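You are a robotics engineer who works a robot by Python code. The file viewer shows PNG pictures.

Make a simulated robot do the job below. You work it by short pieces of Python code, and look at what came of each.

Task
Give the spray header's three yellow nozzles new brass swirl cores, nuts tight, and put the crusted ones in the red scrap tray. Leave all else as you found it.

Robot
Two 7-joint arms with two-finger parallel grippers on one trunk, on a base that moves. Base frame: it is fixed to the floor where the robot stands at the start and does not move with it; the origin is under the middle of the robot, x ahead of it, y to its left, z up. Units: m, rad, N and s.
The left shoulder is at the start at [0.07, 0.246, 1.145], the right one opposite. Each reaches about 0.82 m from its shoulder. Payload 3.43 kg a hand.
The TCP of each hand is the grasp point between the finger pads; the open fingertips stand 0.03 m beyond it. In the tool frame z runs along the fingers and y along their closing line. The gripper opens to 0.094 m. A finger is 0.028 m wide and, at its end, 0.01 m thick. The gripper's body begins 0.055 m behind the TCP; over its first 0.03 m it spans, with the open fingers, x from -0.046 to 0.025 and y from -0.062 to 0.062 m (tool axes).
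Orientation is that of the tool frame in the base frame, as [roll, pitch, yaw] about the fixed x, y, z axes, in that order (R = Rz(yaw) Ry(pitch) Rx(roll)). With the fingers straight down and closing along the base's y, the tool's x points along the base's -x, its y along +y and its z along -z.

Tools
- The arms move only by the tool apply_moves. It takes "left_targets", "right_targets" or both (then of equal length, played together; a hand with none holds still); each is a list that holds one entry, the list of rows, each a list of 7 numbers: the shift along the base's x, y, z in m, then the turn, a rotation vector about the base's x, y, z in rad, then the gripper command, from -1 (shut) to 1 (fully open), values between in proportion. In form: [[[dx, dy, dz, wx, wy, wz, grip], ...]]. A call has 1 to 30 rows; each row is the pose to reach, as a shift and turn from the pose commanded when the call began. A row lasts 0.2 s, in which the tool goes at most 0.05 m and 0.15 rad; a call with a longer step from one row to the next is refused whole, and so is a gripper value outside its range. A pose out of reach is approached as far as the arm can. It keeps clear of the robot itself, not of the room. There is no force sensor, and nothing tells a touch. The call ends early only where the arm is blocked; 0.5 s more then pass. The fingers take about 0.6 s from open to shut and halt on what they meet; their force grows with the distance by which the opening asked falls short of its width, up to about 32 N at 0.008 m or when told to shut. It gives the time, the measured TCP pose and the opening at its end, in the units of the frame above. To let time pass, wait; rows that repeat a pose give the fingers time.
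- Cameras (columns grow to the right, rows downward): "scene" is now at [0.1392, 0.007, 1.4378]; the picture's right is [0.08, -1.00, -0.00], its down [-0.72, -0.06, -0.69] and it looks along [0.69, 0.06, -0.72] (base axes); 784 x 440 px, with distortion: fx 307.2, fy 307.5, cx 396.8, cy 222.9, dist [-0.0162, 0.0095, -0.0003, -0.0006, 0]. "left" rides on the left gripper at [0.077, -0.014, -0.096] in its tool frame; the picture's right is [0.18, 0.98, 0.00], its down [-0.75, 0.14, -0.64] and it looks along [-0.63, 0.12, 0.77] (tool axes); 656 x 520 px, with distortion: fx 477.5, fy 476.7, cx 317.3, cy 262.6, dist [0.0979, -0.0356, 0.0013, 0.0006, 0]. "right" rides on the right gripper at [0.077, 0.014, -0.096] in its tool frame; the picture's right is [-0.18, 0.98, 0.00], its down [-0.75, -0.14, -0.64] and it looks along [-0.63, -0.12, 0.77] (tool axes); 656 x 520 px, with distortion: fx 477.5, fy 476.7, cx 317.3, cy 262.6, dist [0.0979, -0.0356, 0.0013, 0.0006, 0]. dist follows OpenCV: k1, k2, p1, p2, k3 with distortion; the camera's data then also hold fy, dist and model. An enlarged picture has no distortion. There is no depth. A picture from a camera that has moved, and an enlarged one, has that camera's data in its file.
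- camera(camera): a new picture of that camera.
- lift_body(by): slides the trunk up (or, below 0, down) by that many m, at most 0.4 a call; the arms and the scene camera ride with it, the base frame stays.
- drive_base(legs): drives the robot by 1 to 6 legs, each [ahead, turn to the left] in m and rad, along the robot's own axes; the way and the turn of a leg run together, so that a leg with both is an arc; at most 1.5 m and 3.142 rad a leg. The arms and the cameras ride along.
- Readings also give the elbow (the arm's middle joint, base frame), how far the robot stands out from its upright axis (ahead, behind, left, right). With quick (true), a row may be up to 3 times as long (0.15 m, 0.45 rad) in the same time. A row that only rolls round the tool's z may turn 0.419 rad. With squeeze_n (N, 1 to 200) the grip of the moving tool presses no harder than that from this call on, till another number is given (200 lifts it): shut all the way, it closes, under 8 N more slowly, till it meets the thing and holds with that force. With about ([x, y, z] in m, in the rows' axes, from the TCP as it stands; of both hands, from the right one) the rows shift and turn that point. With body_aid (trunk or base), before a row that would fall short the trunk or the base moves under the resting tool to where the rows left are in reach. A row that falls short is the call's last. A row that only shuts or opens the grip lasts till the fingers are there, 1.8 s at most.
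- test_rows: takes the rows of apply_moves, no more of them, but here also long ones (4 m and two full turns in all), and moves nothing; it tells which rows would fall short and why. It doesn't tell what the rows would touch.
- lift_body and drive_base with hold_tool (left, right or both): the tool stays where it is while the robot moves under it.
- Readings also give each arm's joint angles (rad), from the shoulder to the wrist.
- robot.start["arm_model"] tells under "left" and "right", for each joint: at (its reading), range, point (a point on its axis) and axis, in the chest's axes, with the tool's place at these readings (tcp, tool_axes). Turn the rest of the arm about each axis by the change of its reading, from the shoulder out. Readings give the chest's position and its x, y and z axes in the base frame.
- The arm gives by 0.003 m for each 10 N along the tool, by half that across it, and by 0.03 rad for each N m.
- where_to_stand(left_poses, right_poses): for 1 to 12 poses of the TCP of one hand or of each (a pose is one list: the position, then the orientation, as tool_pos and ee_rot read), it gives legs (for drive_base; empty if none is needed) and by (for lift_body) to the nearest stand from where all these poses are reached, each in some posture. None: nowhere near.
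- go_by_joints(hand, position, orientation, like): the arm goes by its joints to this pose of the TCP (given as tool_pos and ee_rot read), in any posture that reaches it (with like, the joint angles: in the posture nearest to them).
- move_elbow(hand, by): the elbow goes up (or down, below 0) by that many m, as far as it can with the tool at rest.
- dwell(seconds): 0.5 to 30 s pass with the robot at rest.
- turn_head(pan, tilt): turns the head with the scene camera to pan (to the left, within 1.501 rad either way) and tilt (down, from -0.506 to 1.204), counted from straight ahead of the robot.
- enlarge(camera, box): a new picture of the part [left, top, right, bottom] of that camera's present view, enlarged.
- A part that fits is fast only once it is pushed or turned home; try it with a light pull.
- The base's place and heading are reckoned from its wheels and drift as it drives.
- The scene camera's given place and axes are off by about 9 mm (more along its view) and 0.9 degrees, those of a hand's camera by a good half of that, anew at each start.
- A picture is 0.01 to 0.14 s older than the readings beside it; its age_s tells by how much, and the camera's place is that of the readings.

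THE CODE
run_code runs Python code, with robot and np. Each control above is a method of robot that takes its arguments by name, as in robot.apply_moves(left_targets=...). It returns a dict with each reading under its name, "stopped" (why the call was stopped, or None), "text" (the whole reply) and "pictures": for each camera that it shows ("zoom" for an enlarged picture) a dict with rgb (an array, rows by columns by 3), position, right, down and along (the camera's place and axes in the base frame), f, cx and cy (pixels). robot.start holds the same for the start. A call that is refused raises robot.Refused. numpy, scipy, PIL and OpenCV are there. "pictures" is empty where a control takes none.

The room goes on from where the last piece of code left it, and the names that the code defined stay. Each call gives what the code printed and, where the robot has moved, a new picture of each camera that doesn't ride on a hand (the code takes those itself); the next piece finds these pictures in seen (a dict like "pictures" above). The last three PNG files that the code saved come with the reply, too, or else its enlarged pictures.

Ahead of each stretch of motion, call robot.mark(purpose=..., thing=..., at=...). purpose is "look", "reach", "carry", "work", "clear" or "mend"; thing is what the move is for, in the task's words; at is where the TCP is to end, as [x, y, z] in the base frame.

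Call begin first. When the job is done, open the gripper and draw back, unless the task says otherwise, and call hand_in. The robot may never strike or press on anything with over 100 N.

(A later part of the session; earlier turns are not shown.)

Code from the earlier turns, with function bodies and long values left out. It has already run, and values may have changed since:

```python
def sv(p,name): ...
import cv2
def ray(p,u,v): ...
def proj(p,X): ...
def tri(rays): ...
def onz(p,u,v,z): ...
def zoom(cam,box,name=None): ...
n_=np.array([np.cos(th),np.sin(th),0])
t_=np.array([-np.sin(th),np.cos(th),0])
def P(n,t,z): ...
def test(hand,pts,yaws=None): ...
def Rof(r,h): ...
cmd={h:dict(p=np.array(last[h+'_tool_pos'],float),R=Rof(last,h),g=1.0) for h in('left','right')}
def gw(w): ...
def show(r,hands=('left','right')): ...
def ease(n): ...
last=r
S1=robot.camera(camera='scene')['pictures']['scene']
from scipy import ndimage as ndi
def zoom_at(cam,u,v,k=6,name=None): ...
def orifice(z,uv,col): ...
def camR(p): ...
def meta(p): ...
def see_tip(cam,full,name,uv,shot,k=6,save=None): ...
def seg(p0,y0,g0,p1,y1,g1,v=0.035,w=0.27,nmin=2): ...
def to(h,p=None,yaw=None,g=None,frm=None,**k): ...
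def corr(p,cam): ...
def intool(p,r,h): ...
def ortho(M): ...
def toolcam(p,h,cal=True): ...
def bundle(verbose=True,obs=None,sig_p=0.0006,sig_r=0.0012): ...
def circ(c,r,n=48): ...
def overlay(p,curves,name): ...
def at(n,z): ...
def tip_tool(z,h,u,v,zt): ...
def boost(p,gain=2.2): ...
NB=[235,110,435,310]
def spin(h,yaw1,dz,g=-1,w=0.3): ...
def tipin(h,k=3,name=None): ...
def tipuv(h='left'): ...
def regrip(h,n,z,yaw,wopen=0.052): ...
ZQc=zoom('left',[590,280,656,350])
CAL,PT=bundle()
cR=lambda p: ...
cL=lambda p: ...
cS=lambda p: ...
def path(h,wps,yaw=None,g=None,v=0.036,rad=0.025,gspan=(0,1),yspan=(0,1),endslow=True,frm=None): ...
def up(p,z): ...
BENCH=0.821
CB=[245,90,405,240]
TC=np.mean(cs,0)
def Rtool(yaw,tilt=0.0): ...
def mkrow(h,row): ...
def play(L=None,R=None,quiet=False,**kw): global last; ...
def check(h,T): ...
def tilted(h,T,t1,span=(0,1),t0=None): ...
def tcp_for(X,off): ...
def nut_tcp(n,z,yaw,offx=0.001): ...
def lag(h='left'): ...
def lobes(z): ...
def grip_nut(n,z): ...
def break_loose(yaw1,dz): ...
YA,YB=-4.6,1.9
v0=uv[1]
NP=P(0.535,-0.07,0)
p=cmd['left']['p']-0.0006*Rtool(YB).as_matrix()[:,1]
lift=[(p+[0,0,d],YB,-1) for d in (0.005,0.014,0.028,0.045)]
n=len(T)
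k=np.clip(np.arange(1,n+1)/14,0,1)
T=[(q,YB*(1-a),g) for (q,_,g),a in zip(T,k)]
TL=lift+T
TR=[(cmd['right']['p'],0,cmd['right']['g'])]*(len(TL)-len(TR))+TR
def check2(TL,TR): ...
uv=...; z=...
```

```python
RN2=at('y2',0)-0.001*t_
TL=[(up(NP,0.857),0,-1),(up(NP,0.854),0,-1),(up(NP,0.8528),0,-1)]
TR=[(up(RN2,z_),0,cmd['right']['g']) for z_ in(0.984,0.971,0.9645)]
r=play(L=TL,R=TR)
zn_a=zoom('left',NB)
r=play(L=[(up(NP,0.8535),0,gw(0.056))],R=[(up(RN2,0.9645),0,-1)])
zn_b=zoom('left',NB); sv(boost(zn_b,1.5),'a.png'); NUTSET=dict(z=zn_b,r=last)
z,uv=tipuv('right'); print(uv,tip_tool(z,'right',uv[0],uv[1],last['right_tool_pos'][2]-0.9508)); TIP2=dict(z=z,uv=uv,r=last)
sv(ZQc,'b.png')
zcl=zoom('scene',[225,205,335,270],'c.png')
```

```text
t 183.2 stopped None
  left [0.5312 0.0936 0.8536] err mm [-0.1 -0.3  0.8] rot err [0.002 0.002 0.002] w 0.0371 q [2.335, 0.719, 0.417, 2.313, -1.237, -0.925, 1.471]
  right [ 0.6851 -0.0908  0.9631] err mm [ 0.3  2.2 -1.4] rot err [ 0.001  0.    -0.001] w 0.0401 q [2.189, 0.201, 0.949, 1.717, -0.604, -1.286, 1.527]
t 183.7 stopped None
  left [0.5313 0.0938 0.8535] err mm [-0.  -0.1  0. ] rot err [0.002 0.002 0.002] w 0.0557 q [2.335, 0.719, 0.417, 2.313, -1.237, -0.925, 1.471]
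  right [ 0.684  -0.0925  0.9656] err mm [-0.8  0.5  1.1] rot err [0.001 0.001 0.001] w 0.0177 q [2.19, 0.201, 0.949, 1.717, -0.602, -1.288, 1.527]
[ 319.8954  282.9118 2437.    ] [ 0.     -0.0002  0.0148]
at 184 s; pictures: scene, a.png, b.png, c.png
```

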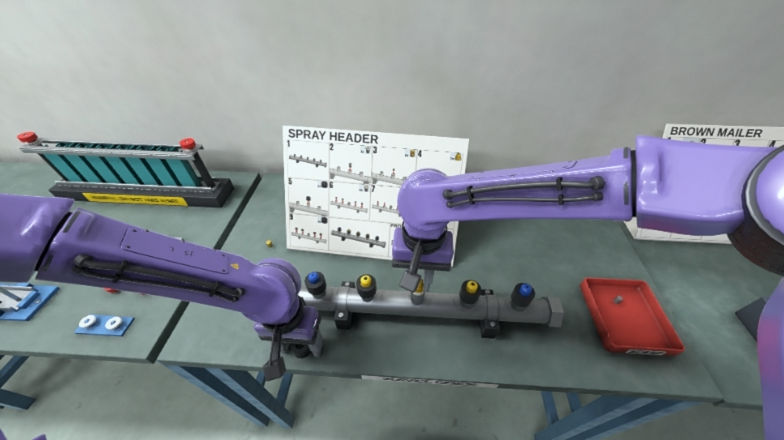

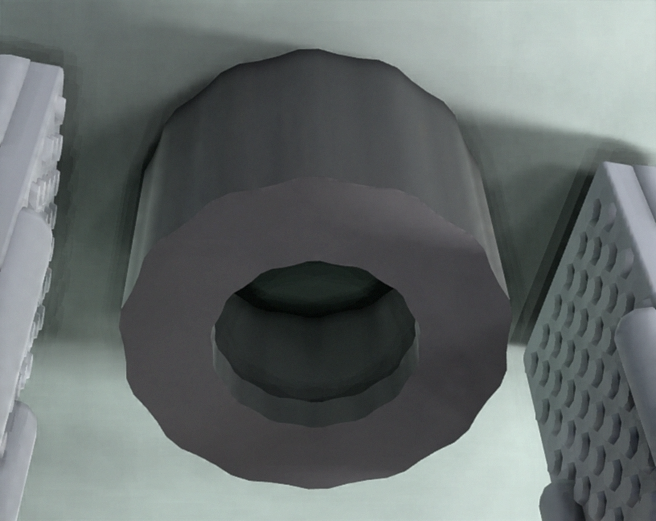

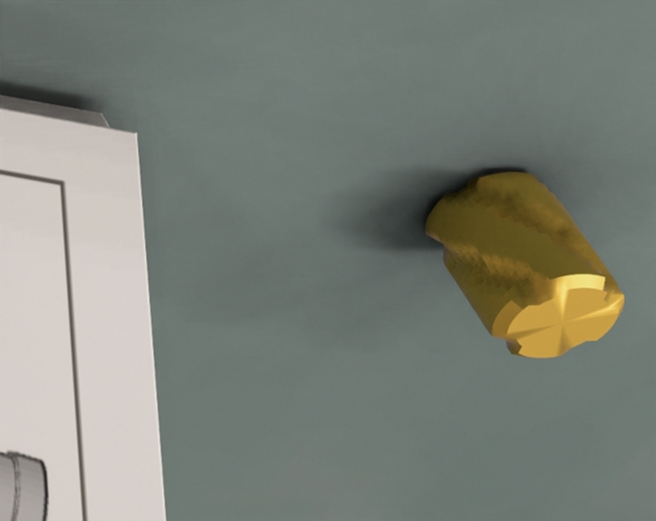

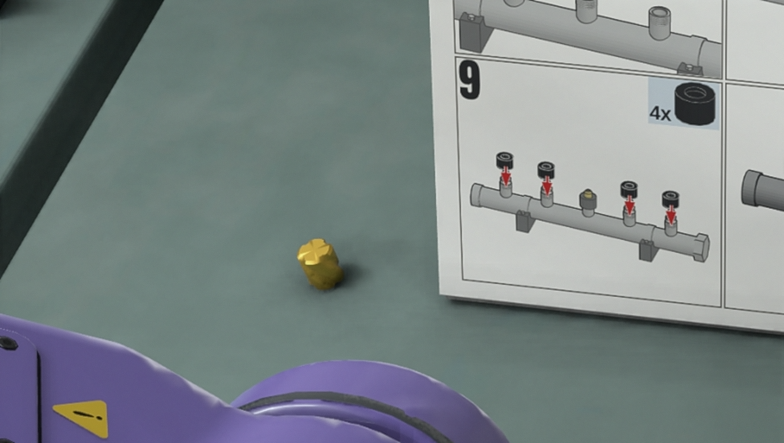

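```python
def nt(X): return np.round([X@n_,X@t_,X[2]],4)
a=onz(cL(ZQc),563,321,0.838); b=onz(cS(zcl),316,250,0.838); print(nt(a),nt(b)); X,e=tri([ray(cL(ZQc),563,321),ray(cS(zcl),316,250)]); print(nt(X),e)
X,e=tri([ray(cL(ZQc),136,133),ray(cS(zcl),440,294)]); print('card BL',nt(X),e); CBL=X
CBR=np.array([0.8303,-0.137,0.8292]); print('card BR',nt(CBR))
ex=(CBL-CBR); ex[2]=0; ex/=np.linalg.norm(ex)
o,d=ray(cS(S1),283,127); s=((CBL-o)@ex)/(d@ex); CTL=o+d*s; print('card TL',nt(CTL),np.linalg.norm(CTL-CBL))
o,d=ray(cS(S1),469,140); s=((CBR-o)@ex)/(d@ex); CTR=o+d*s; print('card TR',nt(CTR),np.linalg.norm(CTR-CBR))
CL=(a+b)/2
```

```text
[0.7888 0.087  0.838 ] [0.7888 0.0862 0.838 ]
[0.7875 0.0853 0.8395] [4.1272574798399545e-05, 4.127257479823595e-05]
card BL [0.78   0.0389 0.8268] [2.0367836092744934e-05, 2.0367836092821116e-05]
card BR [ 0.7508 -0.38    0.8292]
card TL [0.9266 0.0287 1.0894] 0.30091674981595645
card TR [ 0.9067 -0.3909  1.0868] 0.30125371948150786
at 184 s; pictures: none, as the robot has not moved
```

```python
YC=-0.7
TP2=P(0.535,-0.335,0)
robot.mark(purpose='carry',thing='tip of the second yellow nozzle (left hand: to the far new core)',at=list(up(TP2,0.856)))
p=cmd['right']['p'].copy()
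lift=[(p+[0,0,d],0.0,-1) for d in (0.004,0.012,0.024)]
TR=lift+path('right',[up(p,1.005),up(TP2,1.0),up(TP2,0.864)],rad=0.04,v=0.03,frm=lift[-1])
TL=path('left',[up(NP,0.95),P(0.56,0.07,0.97),up(CL,0.97),up(CL,0.93)],yaw=YC,g=gw(0.034),rad=0.05,v=0.04,gspan=(0.3,0.9),yspan=(0.2,0.9))
print(len(TL),len(TR))
if check2(TL+[(up(CL,0.86),YC,0)],TR):
    r=play(L=TL,R=TR)
    La=robot.camera(camera='left')['pictures']['left']; sv(La,'a.png')
    sv(robot.camera(camera='right')['pictures']['right'],'b.png')
```

```text
14 12
t 187.3 stopped None
  left [0.7249 0.3196 0.9302] err mm [-1.5  0.1  0.2] rot err [ 0.001 -0.001 -0.001] w 0.0339 q [2.021, 0.679, 0.675, 1.154, -0.565, -1.436, -0.082]
  right [ 0.61   -0.1579  0.8649] err mm [-0.9  1.   0.9] rot err [ 0.002  0.    -0.002] w 0.0177 q [2.154, 0.25, 0.794, 2.098, -1.018, -0.942, 1.745]
at 187 s; pictures: scene, a.png, b.png
```

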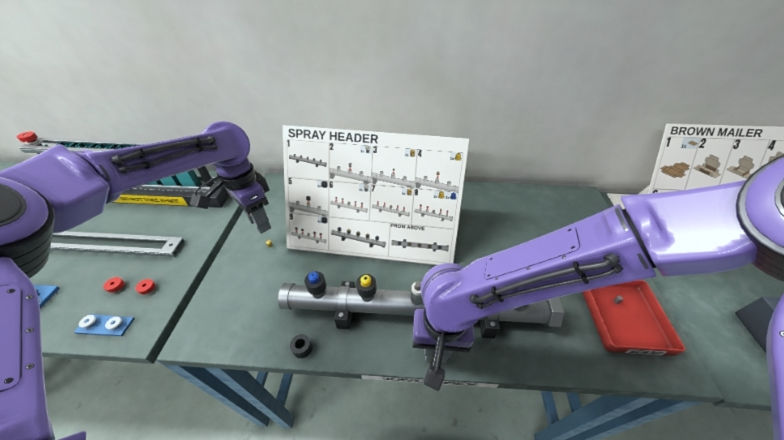

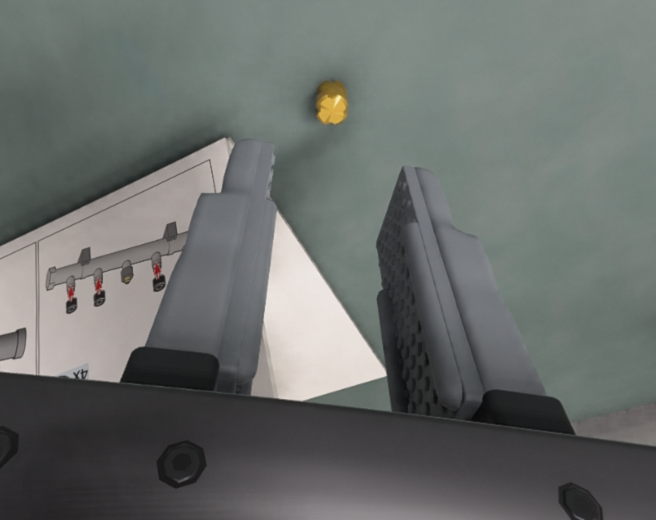

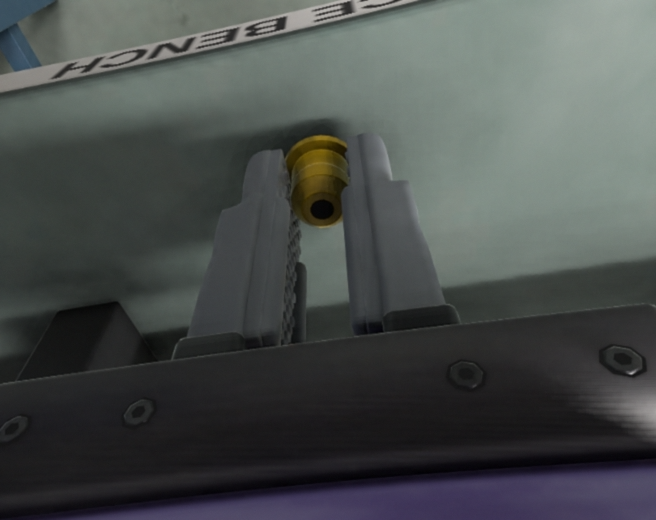

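```python
def brass(p,amin=6):
    hsv=cv2.cvtColor(np.ascontiguousarray(p['rgb']),cv2.COLOR_RGB2HSV).astype(int)
    m=(hsv[...,0]>=16)&(hsv[...,0]<=30)&(hsv[...,1]>135)&(hsv[...,2]>45)
    lab,n=ndi.label(ndi.binary_closing(m,iterations=2)); out=[]
    for i in range(1,n+1):
        a=(lab==i).sum()
        if a>=amin: cy,cx=ndi.center_of_mass(lab==i); out.append((cx,cy,a))
    return out
def scan():
    full=robot.camera(camera='scene')['pictures']['scene']; found=[]
    for i in range(3):
        for j in range(3):
            z=zoom('scene',[i*255,j*143,i*255+274,j*143+154])
            for cx,cy,a in brass(z,15):
                o,d=ray(z,cx,cy); uv=proj(full,o+d)[0]; X=onz(cS(z),cx,cy,0.83)
                found.append((int(uv[0]),int(uv[1]),int(a),nt(X)[:2]))
    for f in found: print(f)
    return full
full=scan()
zl=zoom('left',[270,50,390,150],'a.png')
zoom('left',[260,280,656,450],'b.png'); zoom('scene',[640,170,784,400],'c.png')
```

```text
(151, 199, 4804, array([0.9278, 0.4937]))
(269, 243, 215, array([0.789 , 0.0874]))
(412, 151, 88, array([ 1.2372, -0.2666]))
(412, 152, 140, array([ 1.2312, -0.2668]))
(457, 156, 230, array([ 1.2179, -0.4253]))
(437, 173, 28, array([ 1.1188, -0.3534]))
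(409, 191, 115, array([ 1.02  , -0.2643]))
(441, 195, 206, array([ 1.0116, -0.3606]))
(269, 243, 216, array([0.789 , 0.0874]))
(365, 280, 836, array([ 0.6946, -0.1756]))
at 187 s; pictures: a.png, b.png, c.png
```

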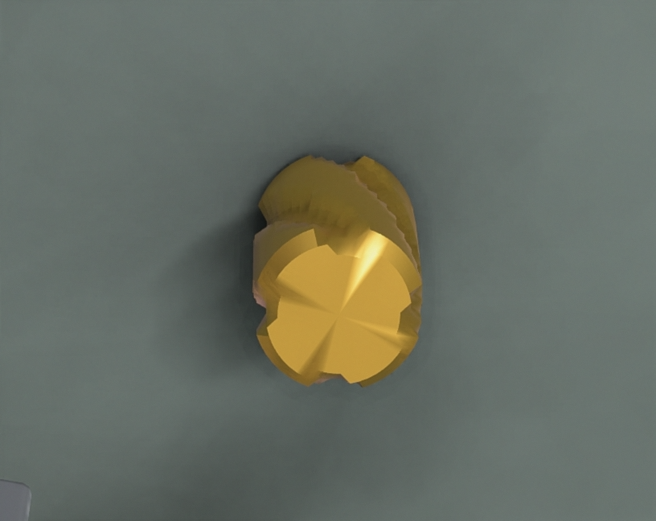

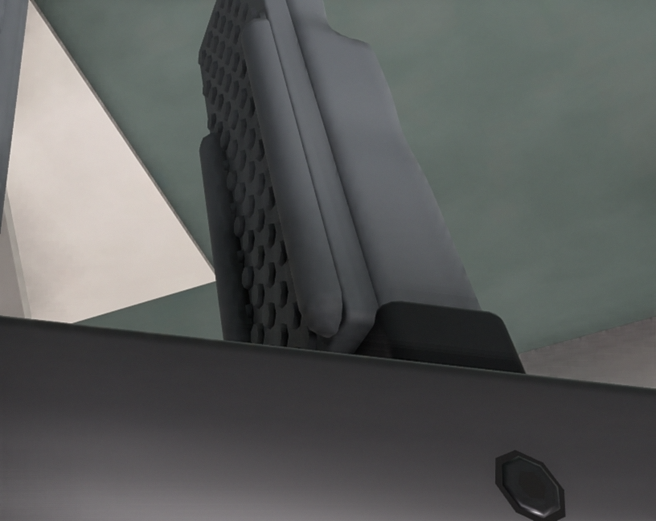

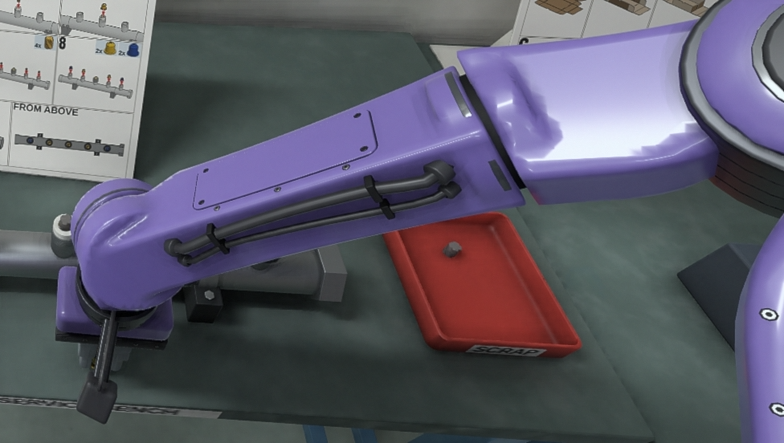

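```python
a=onz(cL(zl),337,316,0.838); print(nt(a),nt(CL), onz(toolcam(zl,'left'),337,316,last['left_tool_pos'][2]-0.838))
off=onz(toolcam(zl,'left'),337,316,last['left_tool_pos'][2]-0.838); off[2]=0
GL=cmd['left']['p']+Rtool(YC).as_matrix()@off*0.8; print(nt(GL))
robot.mark(purpose='reach',thing='far new brass swirl core (right hand: sets the tip down)',at=list(up(GL,0.8605)))
TL=[(up(GL,z_),YC,cmd['left']['g']) for z_ in(0.915,0.893,0.874,0.864,0.8605)]
TR=[(up(TP2,z_),0,-1) for z_ in(0.859,0.856,0.8552)]
r=play(L=TL,R=TR)
CBL_=[250,105,410,255]
za=zoom('left',CBL_,'a.png')
r=play(L=[(cmd['left']['p'],YC,-1)],R=[(up(TP2,0.856),0,gw(0.034))])
zb=zoom('left',CBL_,'b.png'); NEW2=dict(z=zb,r=last)
z,uv=tipuv('right'); print(uv); sv(z,'c.png')
```

```text
[0.789  0.0869 0.838 ] [0.7888 0.0866 0.838 ] [-0.0004  0.0019  0.0922]
[0.7901 0.0876 0.93  ]
t 188.7 stopped None
  left [0.7268 0.3204 0.8622] err mm [-0.5 -0.4  1.7] rot err [ 0.001 -0.001  0.001] w 0.0339 q [1.861, 0.654, 0.695, 1.091, -0.628, -1.3, -0.147]
  right [ 0.6114 -0.1571  0.8561] err mm [0.5 1.8 0.9] rot err [-0.     0.002  0.002] w 0.0177 q [2.135, 0.232, 0.78, 2.086, -1.044, -0.92, 1.751]
t 189.3 stopped None
  left [0.7268 0.3205 0.8619] err mm [-0.5 -0.3  1.4] rot err [ 0.001 -0.001 -0.001] w 0.0114 q [1.861, 0.654, 0.695, 1.089, -0.628, -1.299, -0.147]
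  right [ 0.6114 -0.157   0.8559] err mm [ 0.5  1.9 -0.1] rot err [-0.     0.002  0.002] w 0.034 q [2.133, 0.232, 0.78, 2.084, -1.042, -0.92, 1.751]
[ 319.4923  283.3036 2454.    ]
at 189 s; pictures: scene, a.png, b.png, c.png
```

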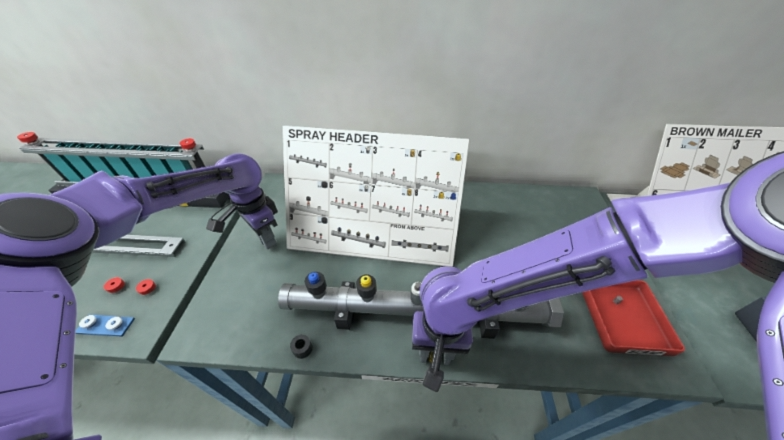

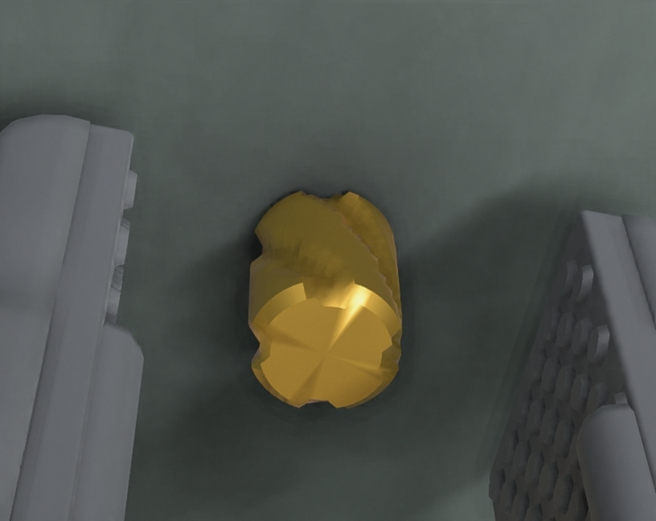

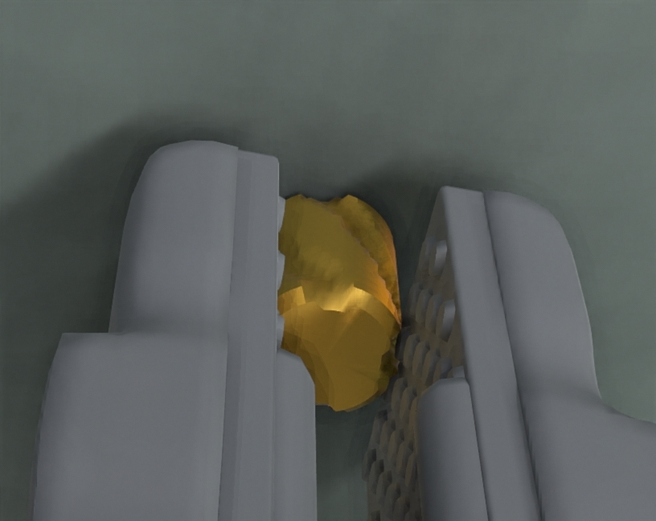

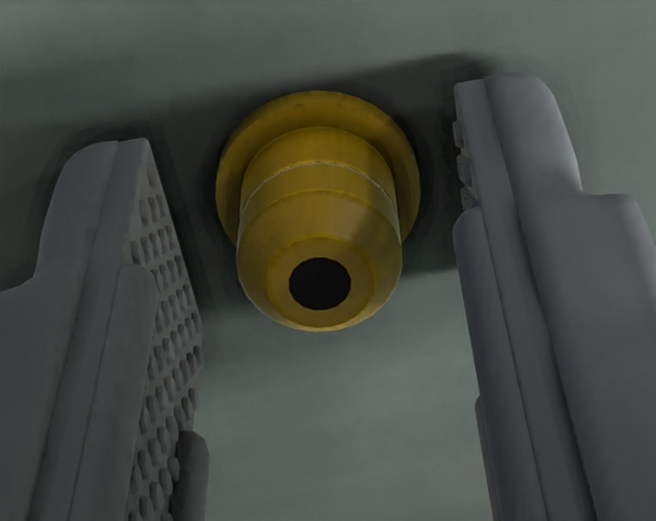

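```python
CO2=onz(toolcam(zb,'left'),325,356,0.8615-0.838); print('core top in left tool',CO2)
robot.mark(purpose='reach',thing='crusted core of the second yellow nozzle',at=list(up(RN2,0.961)))
TR=path('right',[up(TP2,0.992),up(RN2,0.992),up(RN2,0.980)],g=gw(0.032),rad=0.04,v=0.032)
LW=P(0.64,-0.02,1.01)
TL=path('left',[up(GL,0.95),P(0.72,0.07,1.0),LW],yaw=0.0,rad=0.04,v=0.033,yspan=(0.3,1))
if check2(TL,TR):
    r=play(L=TL,R=TR)
    z7b=zoom('right',[250,50,390,200],'a.png')
    c0=up(PT['y2'],0.9288)
    overlay(cR(z7b),[circ(c0,0.0125),circ(c0,0.008),circ(c0+[0,0,0.010],0.0053)],'b.png')
    zoom('left',CBL_,'c.png')
```

```text
core top in left tool [ 0.0001 -0.0001  0.0235]
t 192.1 stopped None
  left [0.6144 0.1737 1.0106] err mm [-2.1  0.6  0.6] rot err [ 0.003 -0.001  0.   ] w 0.0114 q [2.642, 0.735, 0.438, 1.957, -0.567, -1.347, 1.021]
  right [ 0.686  -0.0928  0.9794] err mm [ 1.2  0.2 -0.6] rot err [ 0.005 -0.002 -0.001] w 0.0324 q [2.208, 0.22, 0.97, 1.719, -0.583, -1.323, 1.536]
at 192 s; pictures: scene, a.png, b.png, c.png
```

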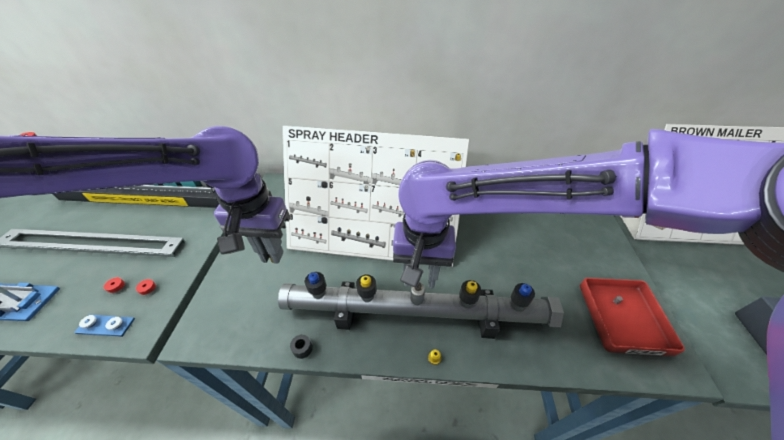

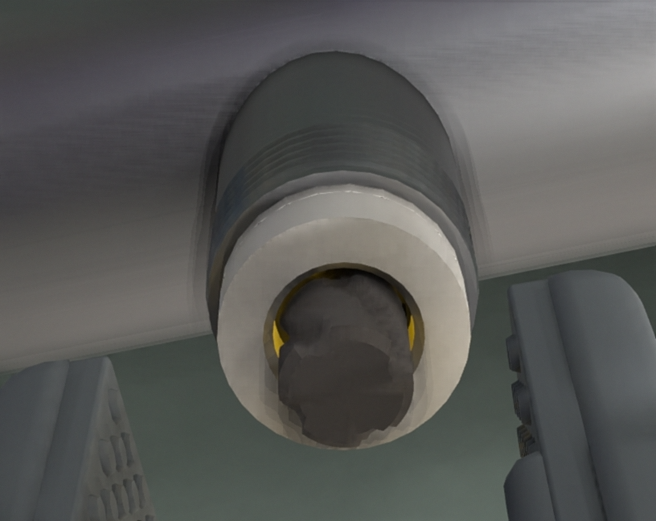

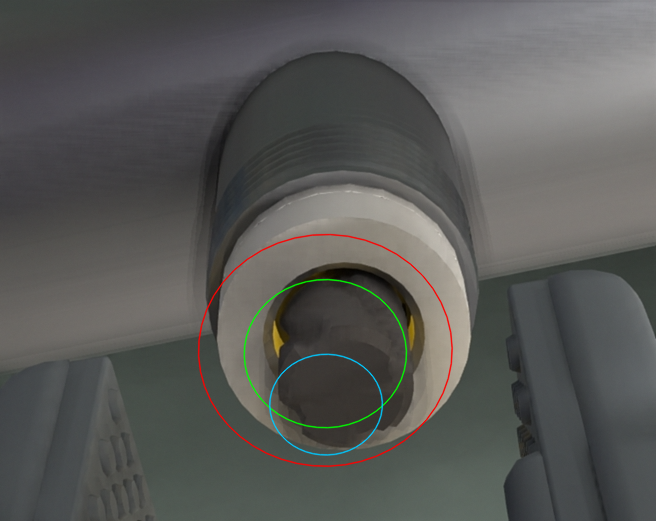

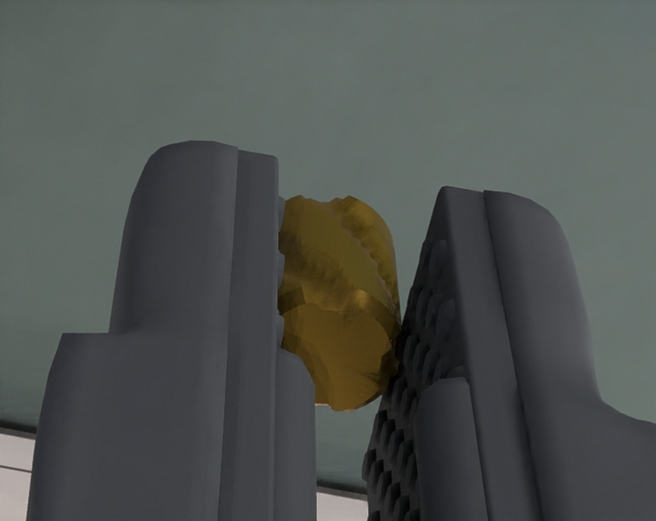

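```python
off=onz(toolcam(z7b,'right'),346,389,last['right_tool_pos'][2]-0.9388); print(off); off[2]=0
g=cmd['right']['p']+Rtool(0).as_matrix()@off*0.8
r=play(R=to('right',up(g,0.9612),v=0.012),quiet=True)
r=play(R=[(cmd['right']['p'],0,-1)])
zb=zoom('right',CB,'a.png')
TR2=TC+0.0*n_
robot.mark(purpose='carry',thing='crusted core of the second yellow nozzle',at=list(up(TR2,0.865)))
p=cmd['right']['p'].copy()
r=play(R=[(p+[0,0,d],0.0,-1) for d in (0.004,0.012,0.024,0.036)])
zc=zoom('right',[240,40,400,220],'b.png')
```

```text
[0.0009 0.0013 0.0406]
t 193.6 stopped None
  right [ 0.6839 -0.0911  0.9601] err mm [ 0.1  1.1 -1.1] rot err [ 0.005 -0.002 -0.001] w 0.0113 q [2.183, 0.201, 0.948, 1.726, -0.621, -1.274, 1.534]
t 195.1 stopped None
  right [ 0.6829 -0.0904  0.997 ] err mm [-0.9  1.8 -0.2] rot err [ 0.005 -0.002 -0.001] w 0.0113 q [2.243, 0.22, 0.986, 1.714, -0.536, -1.361, 1.538]
at 195 s; pictures: scene, a.png, b.png
```

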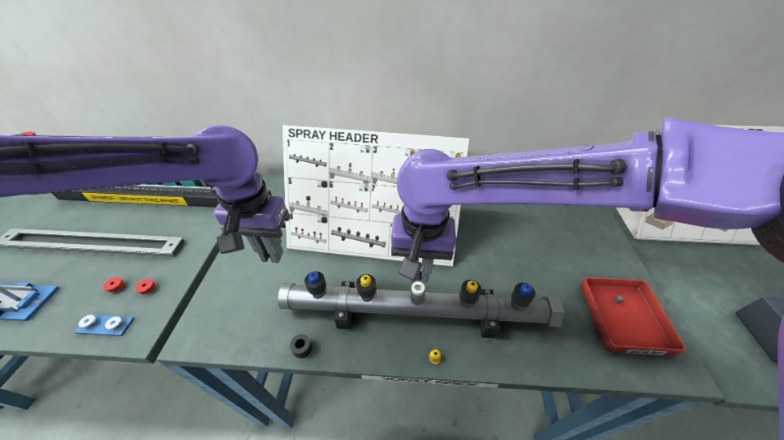

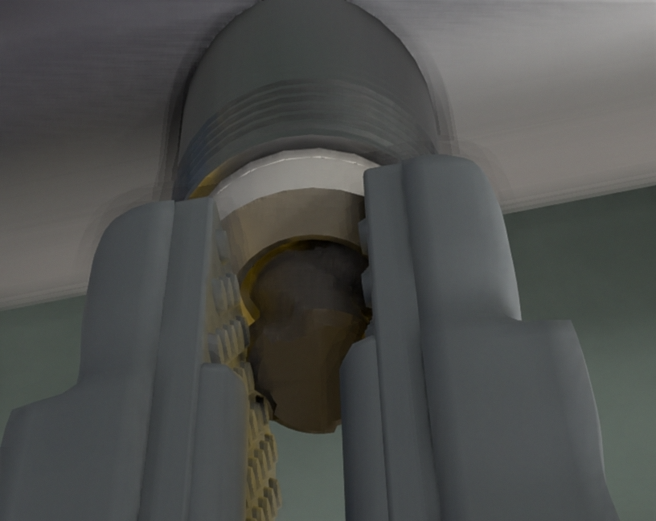

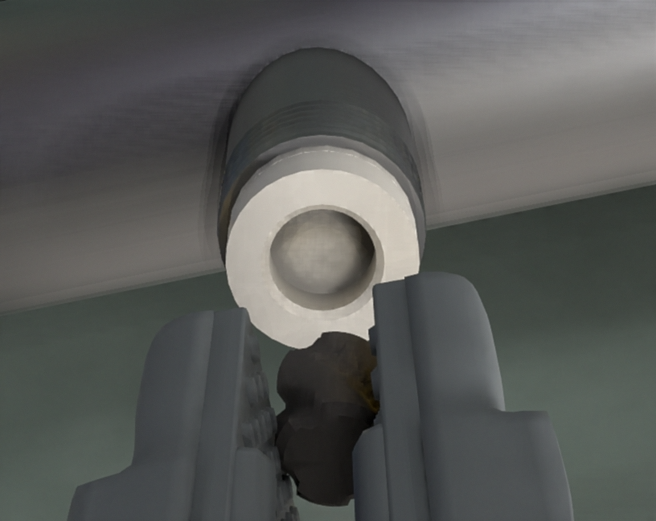

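```python
TR=path('right',[up(cmd['right']['p'],1.005)-0.03*t_,up(TR2+0.09*t_,1.005),up(TR2,0.94),up(TR2,0.8645)],rad=0.05,v=0.039)
TL=path('left',[at('y2',1.01),at('y2',0.986)],rad=0.03,v=0.026)
TL=[(cmd['left']['p'],0,-1)]*3+TL
print(len(TL),len(TR))
if check2(TL,TR):
    r=play(L=TL,R=TR)
    zh=zoom('left',[250,55,410,215],'a.png')
    zoom('right',CB,'b.png')
```

```text
16 16
t 199.0 stopped None
  left [ 0.6831 -0.0928  0.9866] err mm [-1.4 -0.8  0.6] rot err [-0.001 -0.     0.   ] w 0.0114 q [2.379, 0.038, 0.815, 1.676, -0.335, -1.192, 1.354]
  right [ 0.8427 -0.5123  0.8639] err mm [ 1.4  0.2 -0.6] rot err [ 0.004  0.    -0.001] w 0.0113 q [2.166, 1.204, 0.597, 1.614, -0.981, -1.367, 0.654]
at 199 s; pictures: scene, a.png, b.png
```

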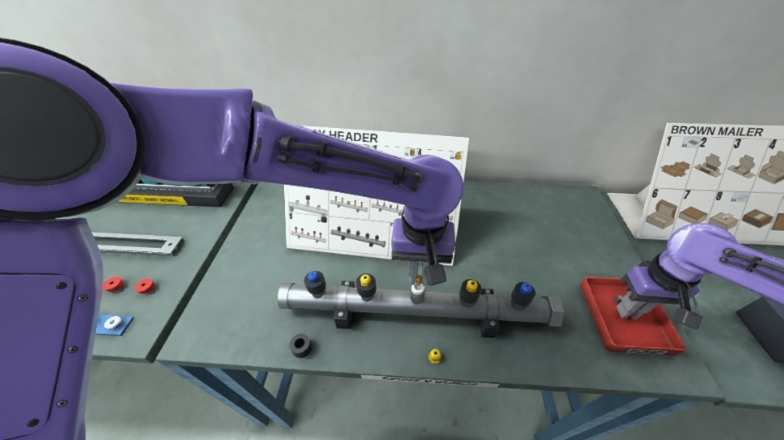

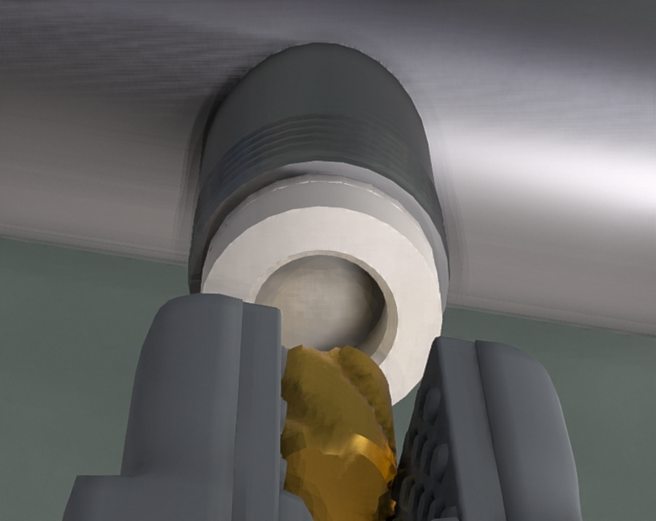

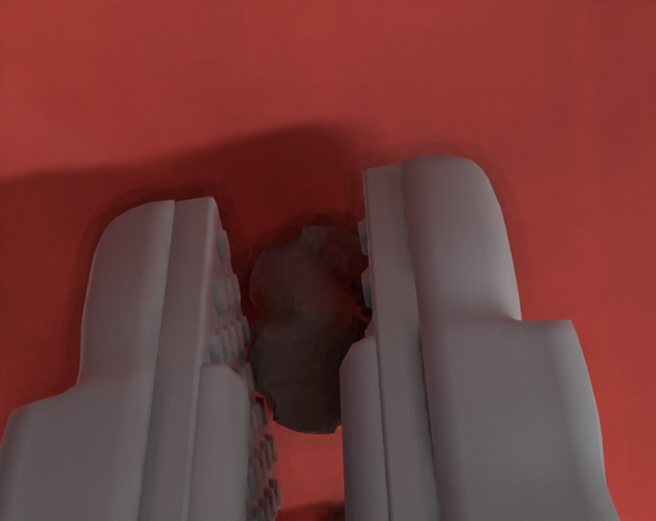

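```python
from scipy.optimize import minimize
def fit_circles(pt,c0,circles,arc=(-100,100),name=None,rng=0.003):
    """pt: picture with camera in tool frame; c0: centre guess in tool frame; circles: (r,dz in tool z)"""
    g=ndi.gaussian_filter(pt['rgb'].astype(float).mean(2),1.0); gy,gx=np.gradient(g); mag=np.sqrt(np.hypot(gx,gy))
    a=np.radians(np.linspace(arc[0],arc[1],70))
    def pts(c): return [np.array([c[0],c[1],c0[2]+dz])+np.stack([r*np.cos(a),r*np.sin(a),0*a],1) for r,dz in circles]
    def sc(c):
        uv=proj(pt,np.concatenate(pts(c))); return ndi.map_coordinates(mag,[uv[:,1],uv[:,0]],order=1).mean()
    gs=np.arange(-rng,rng+1e-9,0.00015); best=max(((sc([c0[0]+i,c0[1]+j]),c0[0]+i,c0[1]+j) for i in gs for j in gs))
    c=np.array(best[1:])
    if name: overlay(pt,pts(c),name)
    return c,best[0]
zt=last['left_tool_pos'][2]-0.9288
c,s=fit_circles(toolcam(zh,'left'),[0,0,zt],[(0.0125,0),(0.0079,0)],name='a.png'); print(c,s,'core',CO2)
```

```text
[-0.0014  0.0001] 3.3140395094349993 core [ 0.0001 -0.0001  0.0235]
at 199 s; pictures: a.png
```

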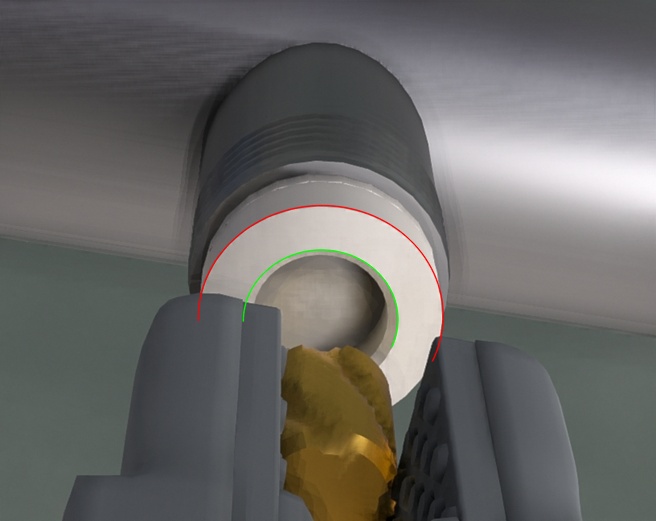

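```python
g=cmd['left']['p']+Rtool(0).as_matrix()@np.array([c[0]-CO2[0],c[1]-CO2[1],0])
robot.mark(purpose='carry',thing='new brass swirl core into the second yellow nozzle',at=list(up(g,0.962)))
TL=[(up(g,z_),0,-1) for z_ in(0.980,0.974,0.970,0.966,0.963,0.9608)]
pr=cmd['right']['p'].copy()
TR=[(pr,0,gw(0.02)),(pr,0,gw(0.034)),(pr,0,gw(0.034)),(up(pr,0.875),0,gw(0.034)),(up(pr,0.895),0,gw(0.034)),(up(pr,0.915),0,gw(0.034))]
r=play(L=TL,R=TR)
zh2=zoom('left',CBL_,'a.png')
sv(robot.camera(camera='right')['pictures']['right'],'b.png')
```

```text
t 201.6 stopped None
  left [ 0.6846 -0.0931  0.9626] err mm [-1.3 -1.7  1.8] rot err [ 0.002 -0.001  0.   ] w 0.0114 q [2.325, 0.024, 0.799, 1.674, -0.396, -1.138, 1.36]
  right [ 0.8417 -0.5127  0.9156] err mm [ 0.4 -0.2  0.6] rot err [ 0.004 -0.002 -0.001] w 0.0343 q [2.272, 1.244, 0.625, 1.646, -0.923, -1.534, 0.723]
at 202 s; pictures: scene, a.png, b.png
```

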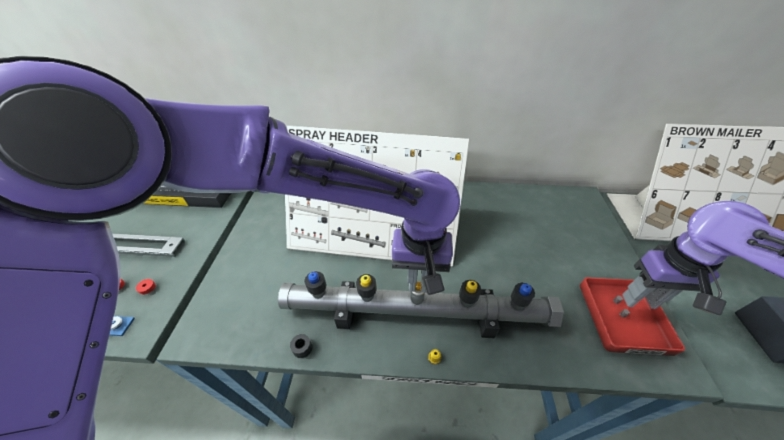

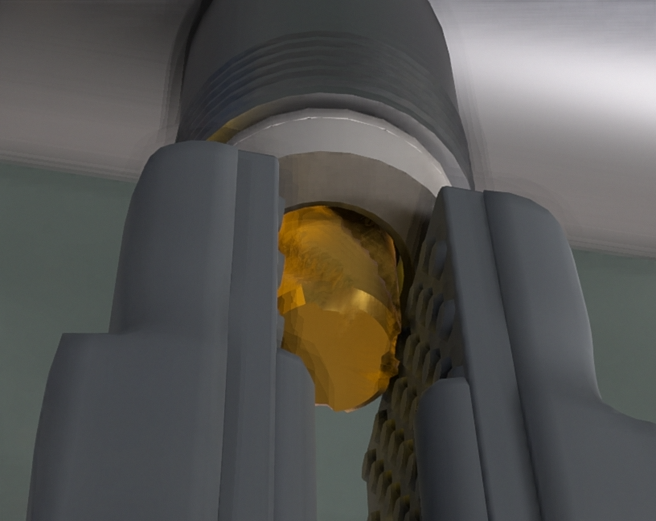

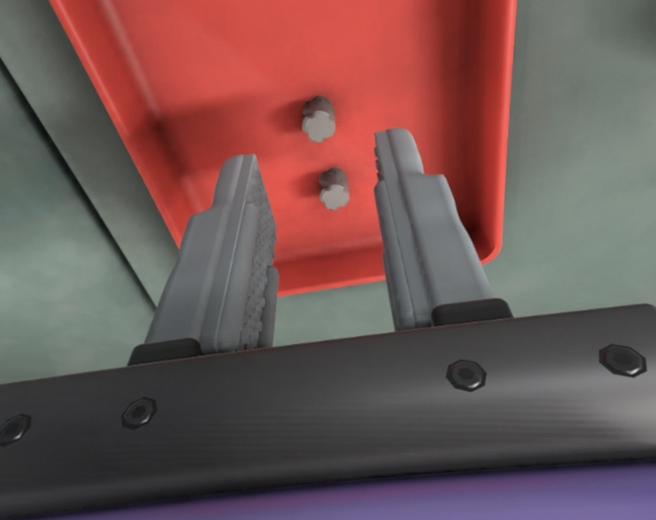

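```python
p=up(cmd['left']['p'],0.962)
robot.mark(purpose='clear',thing='new core in the second yellow nozzle',at=list(up(p,1.0)))
r=play(L=[(p,0,gw(0.02)),(p,0,gw(0.034))],quiet=True)
zh3=zoom('left',CBL_,'a.png')
robot.mark(purpose='reach',thing='tip and nut of the second yellow nozzle',at=list(up(TP2,0.856)))
TL=path('left',[up(p,1.0),P(0.55,-0.11,1.0),up(NP,0.96),up(NP,0.895)],g=gw(0.056),rad=0.04,v=0.036,gspan=(0.2,0.8))
TR=path('right',[P(0.535,-0.66,0.935),up(TP2,0.935),up(TP2,0.885)],g=gw(0.038),rad=0.05,v=0.036)
TR=[(cmd['right']['p'],0,cmd['right']['g'])]*1+TR
print(len(TL),len(TR))
if check2(TL,TR):
    r=play(L=TL,R=TR)
    z,uv=tipuv('right'); offR=tip_tool(z,'right',uv[0],uv[1],last['right_tool_pos'][2]-(BENCH+0.022)); print(uv,offR)
    zn=zoom('left',[235,50,435,250])
    c,s=fit_circles(toolcam(zn,'left'),[0,0,last['left_tool_pos'][2]-(BENCH+0.0255)],[(0.019,0),(0.0103,0)],arc=(-180,180),name='b.png'); print(c,s)
    zoom('scene',[370,255,470,315],'c.png')
```

```text
11 17
t 206.6 stopped None
  left [0.5306 0.0925 0.8942] err mm [-0.7 -1.4 -0.8] rot err [ 0.001 -0.001  0.001] w 0.0567 q [2.555, 0.604, 0.33, 2.349, -0.997, -0.85, 1.304]
  right [ 0.611  -0.1567  0.8857] err mm [0.1 2.2 0.7] rot err [ 0.003  0.003 -0.006] w 0.0374 q [2.07, 0.375, 0.929, 2.108, -1.03, -1.143, 1.824]
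[ 316.5645  154.9311 1931.    ] [ 0.001  -0.0002  0.0427]
[ 0.0004 -0.0003] 1.8973280914186579
at 207 s; pictures: scene, a.png, b.png, c.png
```

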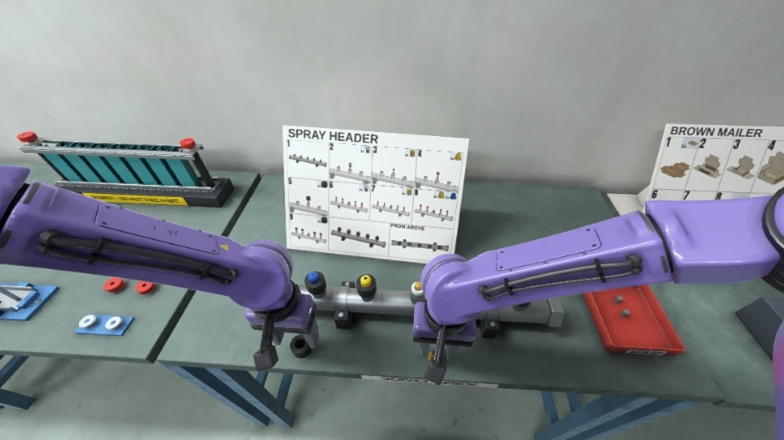

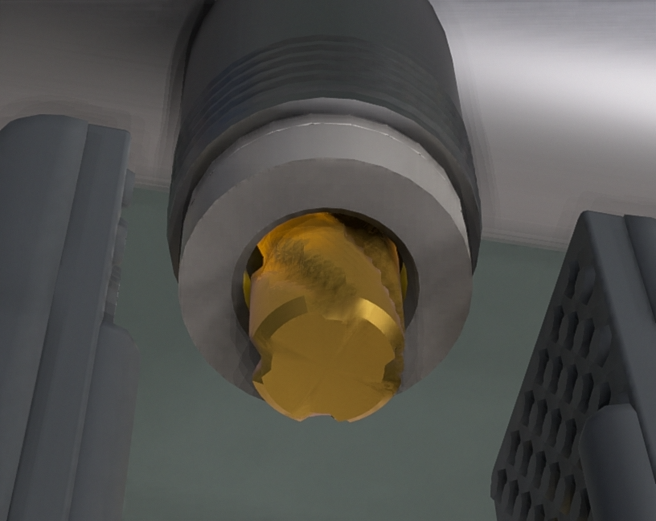

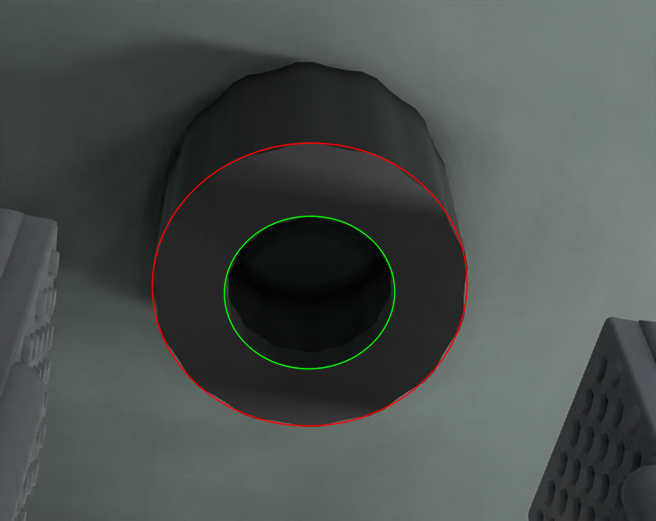

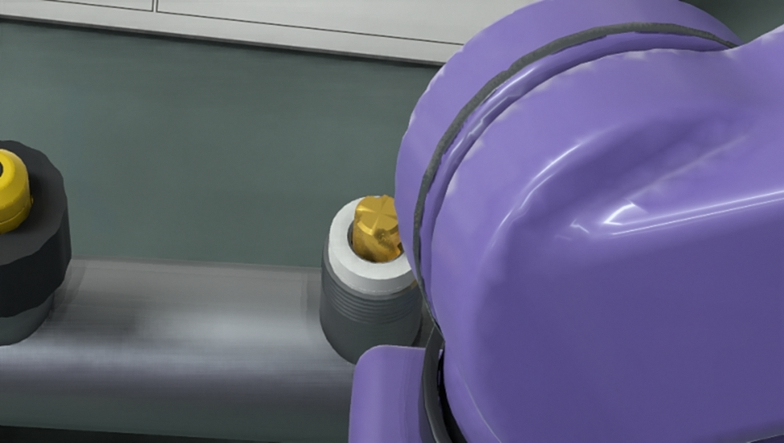

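```python
gR=cmd['right']['p']+Rtool(0).as_matrix()@np.array([0.0005,0,0])
TL=[(up(NP,z_),0,cmd['left']['g']) for z_ in(0.883,0.868,0.857,0.854)]
TR=[(up(gR,z_),0,cmd['right']['g']) for z_ in(0.877,0.866,0.858,0.8563)]
r=play(L=TL,R=TR,quiet=True)
r=play(L=[(cmd['left']['p'],0,-1)],R=[(cmd['right']['p'],0,-1)])
z,uv=tipuv('right'); TO=tip_tool(z,'right',uv[0],uv[1],0.0135); print(uv,TO)
zn=zoom('left',NB); NO,s=fit_circles(toolcam(zn,'left'),[0,0,0.854-(BENCH+0.0255)],[(0.019,0),(0.0103,0)],arc=(-180,180)); print('nut in tool',NO,s, last['left_tool_pos'])
robot.mark(purpose='carry',thing='tip of the second yellow nozzle',at=list(up(RN2,0.964)))
RN2=P(0.6243,-0.2936,0)
TR=path('right',[up(gR,0.995),up(RN2,0.995),up(RN2,0.984)],rad=0.04,v=0.03)
LW=P(0.55,-0.04,1.012)
TL=path('left',[up(NP,0.92),LW],yaw=0.9,rad=0.04,v=0.03,yspan=(0.2,1))
if check2(TL,TR):
    r=play(L=TL,R=TR)
    zk=zoom('right',[240,40,400,220])
    c,s=fit_circles(toolcam(zk,'right'),[0,0,last['right_tool_pos'][2]-0.9288],[(0.0125,0),(0.0125,0.0047),(0.014,0.007)],arc=(-70,70),name='a.png'); print(c,s)
    sv(zk,'b.png')
```

```text
t 208.4 stopped None
  left [0.5305 0.0936 0.8537] err mm [-0.8 -0.3 -0.3] rot err [-0.    -0.001  0.   ] w 0.0367 q [2.419, 0.545, 0.314, 2.311, -1.157, -0.731, 1.372]
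  right [ 0.6105 -0.1584  0.8573] err mm [0.1 0.6 1. ] rot err [ 0.003  0.003 -0.006] w 0.0177 q [2.005, 0.347, 0.897, 2.086, -1.119, -1.096, 1.845]
[ 321.2766  283.7393 2440.    ] [0.0007 0.0001 0.0135]
nut in tool [-0.      0.0001] 1.720472446433934 [0.5305, 0.0936, 0.8537]
t 211.4 stopped None
  left [0.535  0.1271 1.012 ] err mm [-1.6  0.1  0. ] rot err [ 0.003 -0.002 -0.003] w 0.0367 q [2.962, 0.681, 0.257, 2.3, -0.531, -1.199, 1.957]
  right [ 0.6833 -0.0934  0.9848] err mm [-0.4 -0.8  0.8] rot err [-0.    -0.002 -0.002] w 0.0177 q [2.121, 0.276, 1.084, 1.721, -0.653, -1.44, 1.639]
[0.0015 0.0003] 2.316474345030323
at 211 s; pictures: scene, a.png, b.png
```

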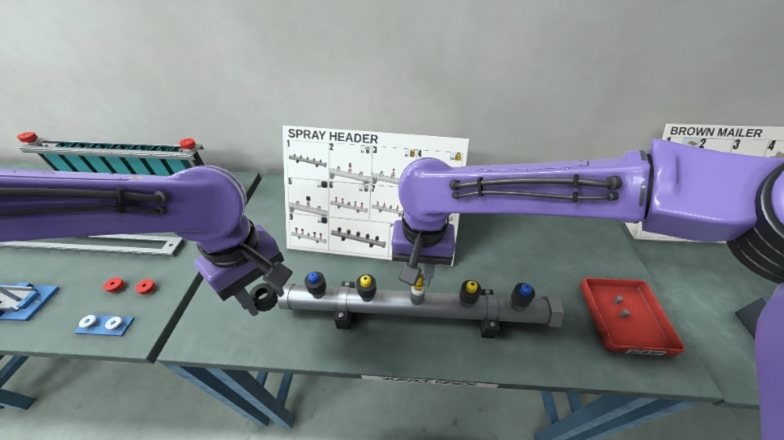

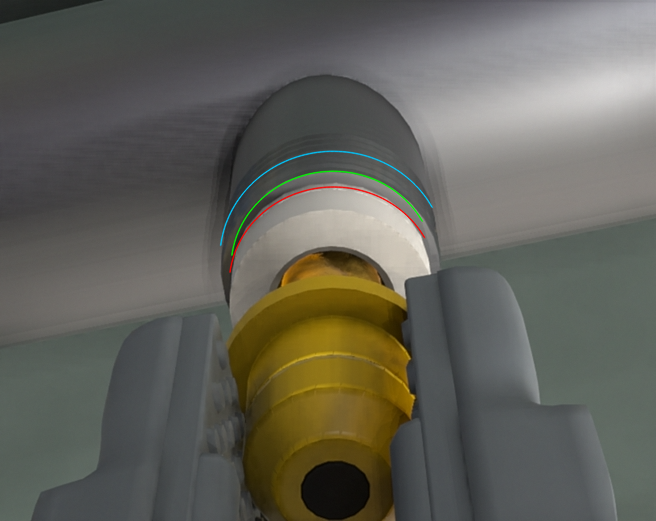

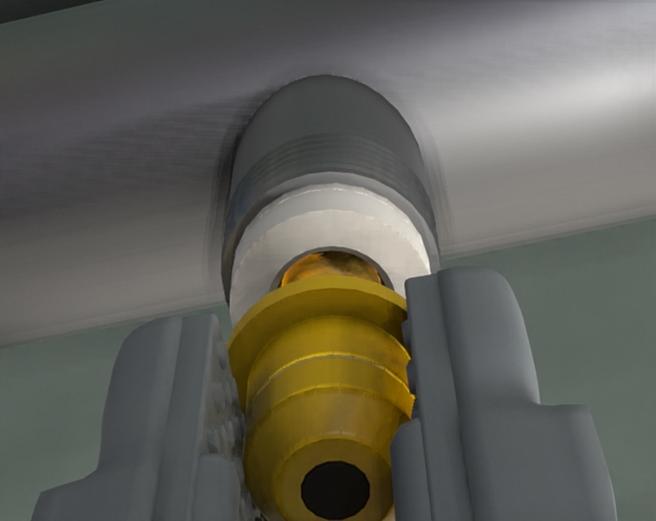

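```python
pt=toolcam(zc,'right'); z0=0.997-0.9288
c,s=fit_circles(pt,[0,0,z0],[(0.0125,0),(0.0079,0)],arc=(-180,180)); print(c,s)
# profile along the near side
a=np.radians(np.linspace(-35,35,21)); g=pt['rgb'].astype(float).mean(2)
for rr in(0.0125,0.014):
    prof=[]
    for dz in np.arange(-0.002,0.014,0.0005):
        uv=proj(pt,np.array([c[0],c[1],z0+dz])+np.stack([rr*np.cos(a),rr*np.sin(a),0*a],1)); prof.append((round(dz*1e3,1),int(ndi.map_coordinates(g,[uv[:,1],uv[:,0]],order=1).mean())))
    print(rr,prof)
STR=[(0.0125,0),(0.0079,0),(0.0125,0.007),(0.014,0.0072)]
c,s=fit_circles(toolcam(zk,'right'),[0,0,last['right_tool_pos'][2]-0.9288],STR,arc=(-60,60),name='a.png'); print(c,s)
```

```text
[-0.0009 -0.0014] 2.9979678623480854
0.0125 [(np.float64(-2.0), 197), (np.float64(-1.5), 197), (np.float64(-1.0), 198), (np.float64(-0.5), 198), (np.float64(0.0), 161), (np.float64(0.5), 141), (np.float64(1.0), 142), (np.float64(1.5), 142), (np.float64(2.0), 142), (np.float64(2.5), 142), (np.float64(3.0), 142), (np.float64(3.5), 141), (np.float64(4.0), 140), (np.float64(4.5), 138), (np.float64(5.0), 136), (np.float64(5.5), 136), (np.float64(6.0), 138), (np.float64(6.5), 126), (np.float64(7.0), 121), (np.float64(7.5), 109), (np.float64(8.0), 86), (np.float64(8.5), 80), (np.float64(9.0), 84), (np.float64(9.5), 88), (np.float64(10.0), 92), (np.float64(10.5), 95), (np.float64(11.0), 99), (np.float64(11.5), 87), (np.float64(12.0), 71), (np.float64(12.5), 68), (np.float64(13.0), 69), (np.float64(13.5), 70)]
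0.014 [(np.float64(-2.0), 140), (np.float64(-1.5), 140), (np.float64(-1.0), 140), (np.float64(-0.5), 138), (np.float64(0.0), 136), (np.float64(0.5), 135), (np.float64(1.0), 133), (np.float64(1.5), 131), (np.float64(2.0), 125), (np.float64(2.5), 114), (np.float64(3.0), 104), (np.float64(3.5), 88), (np.float64(4.0), 79), (np.float64(4.5), 82), (np.float64(5.0), 86), (np.float64(5.5), 90), (np.float64(6.0), 93), (np.float64(6.5), 97), (np.float64(7.0), 94), (np.float64(7.5), 72), (np.float64(8.0), 65), (np.float64(8.5), 67), (np.float64(9.0), 70), (np.float64(9.5), 69), (np.float64(10.0), 67), (np.float64(10.5), 66), (np.float64(11.0), 66), (np.float64(11.5), 65), (np.float64(12.0), 65), (np.float64(12.5), 64), (np.float64(13.0), 62), (np.float64(13.5), 61)]
[-0.0011 -0.0003] 3.2301383571841105
at 211 s; pictures: a.png
```

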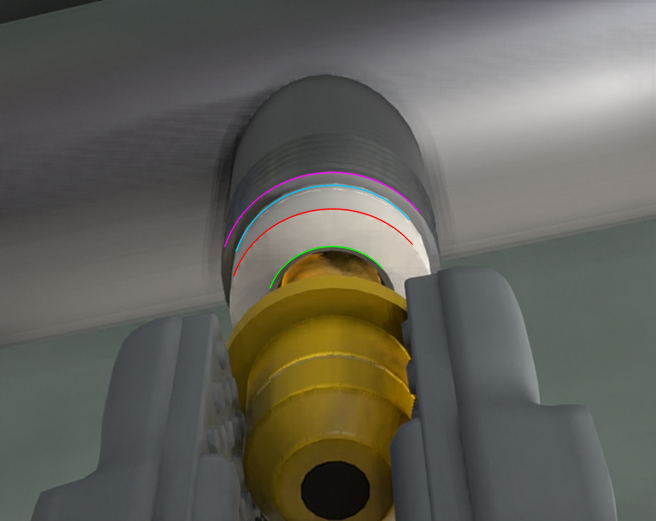

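```python
p=cmd['right']['p']+0.0014*n_-0.0005*t_
r=play(R=[(up(p,z_),0,-1) for z_ in(0.979,0.973,0.968,0.964,0.9625)])
z,uv=tipuv('right'); print(uv); sv(z,'a.png'); sv(TIP2['z'],'b.png')
```

```text
t 212.7 stopped None
  right [ 0.6842 -0.0921  0.9644] err mm [-0.9  0.5  1.9] rot err [ 0.001 -0.004 -0.002] w 0.0177 q [2.091, 0.262, 1.058, 1.716, -0.695, -1.393, 1.625]
[ 321.0972  283.929  2408.    ]
at 213 s; pictures: scene, a.png, b.png
```

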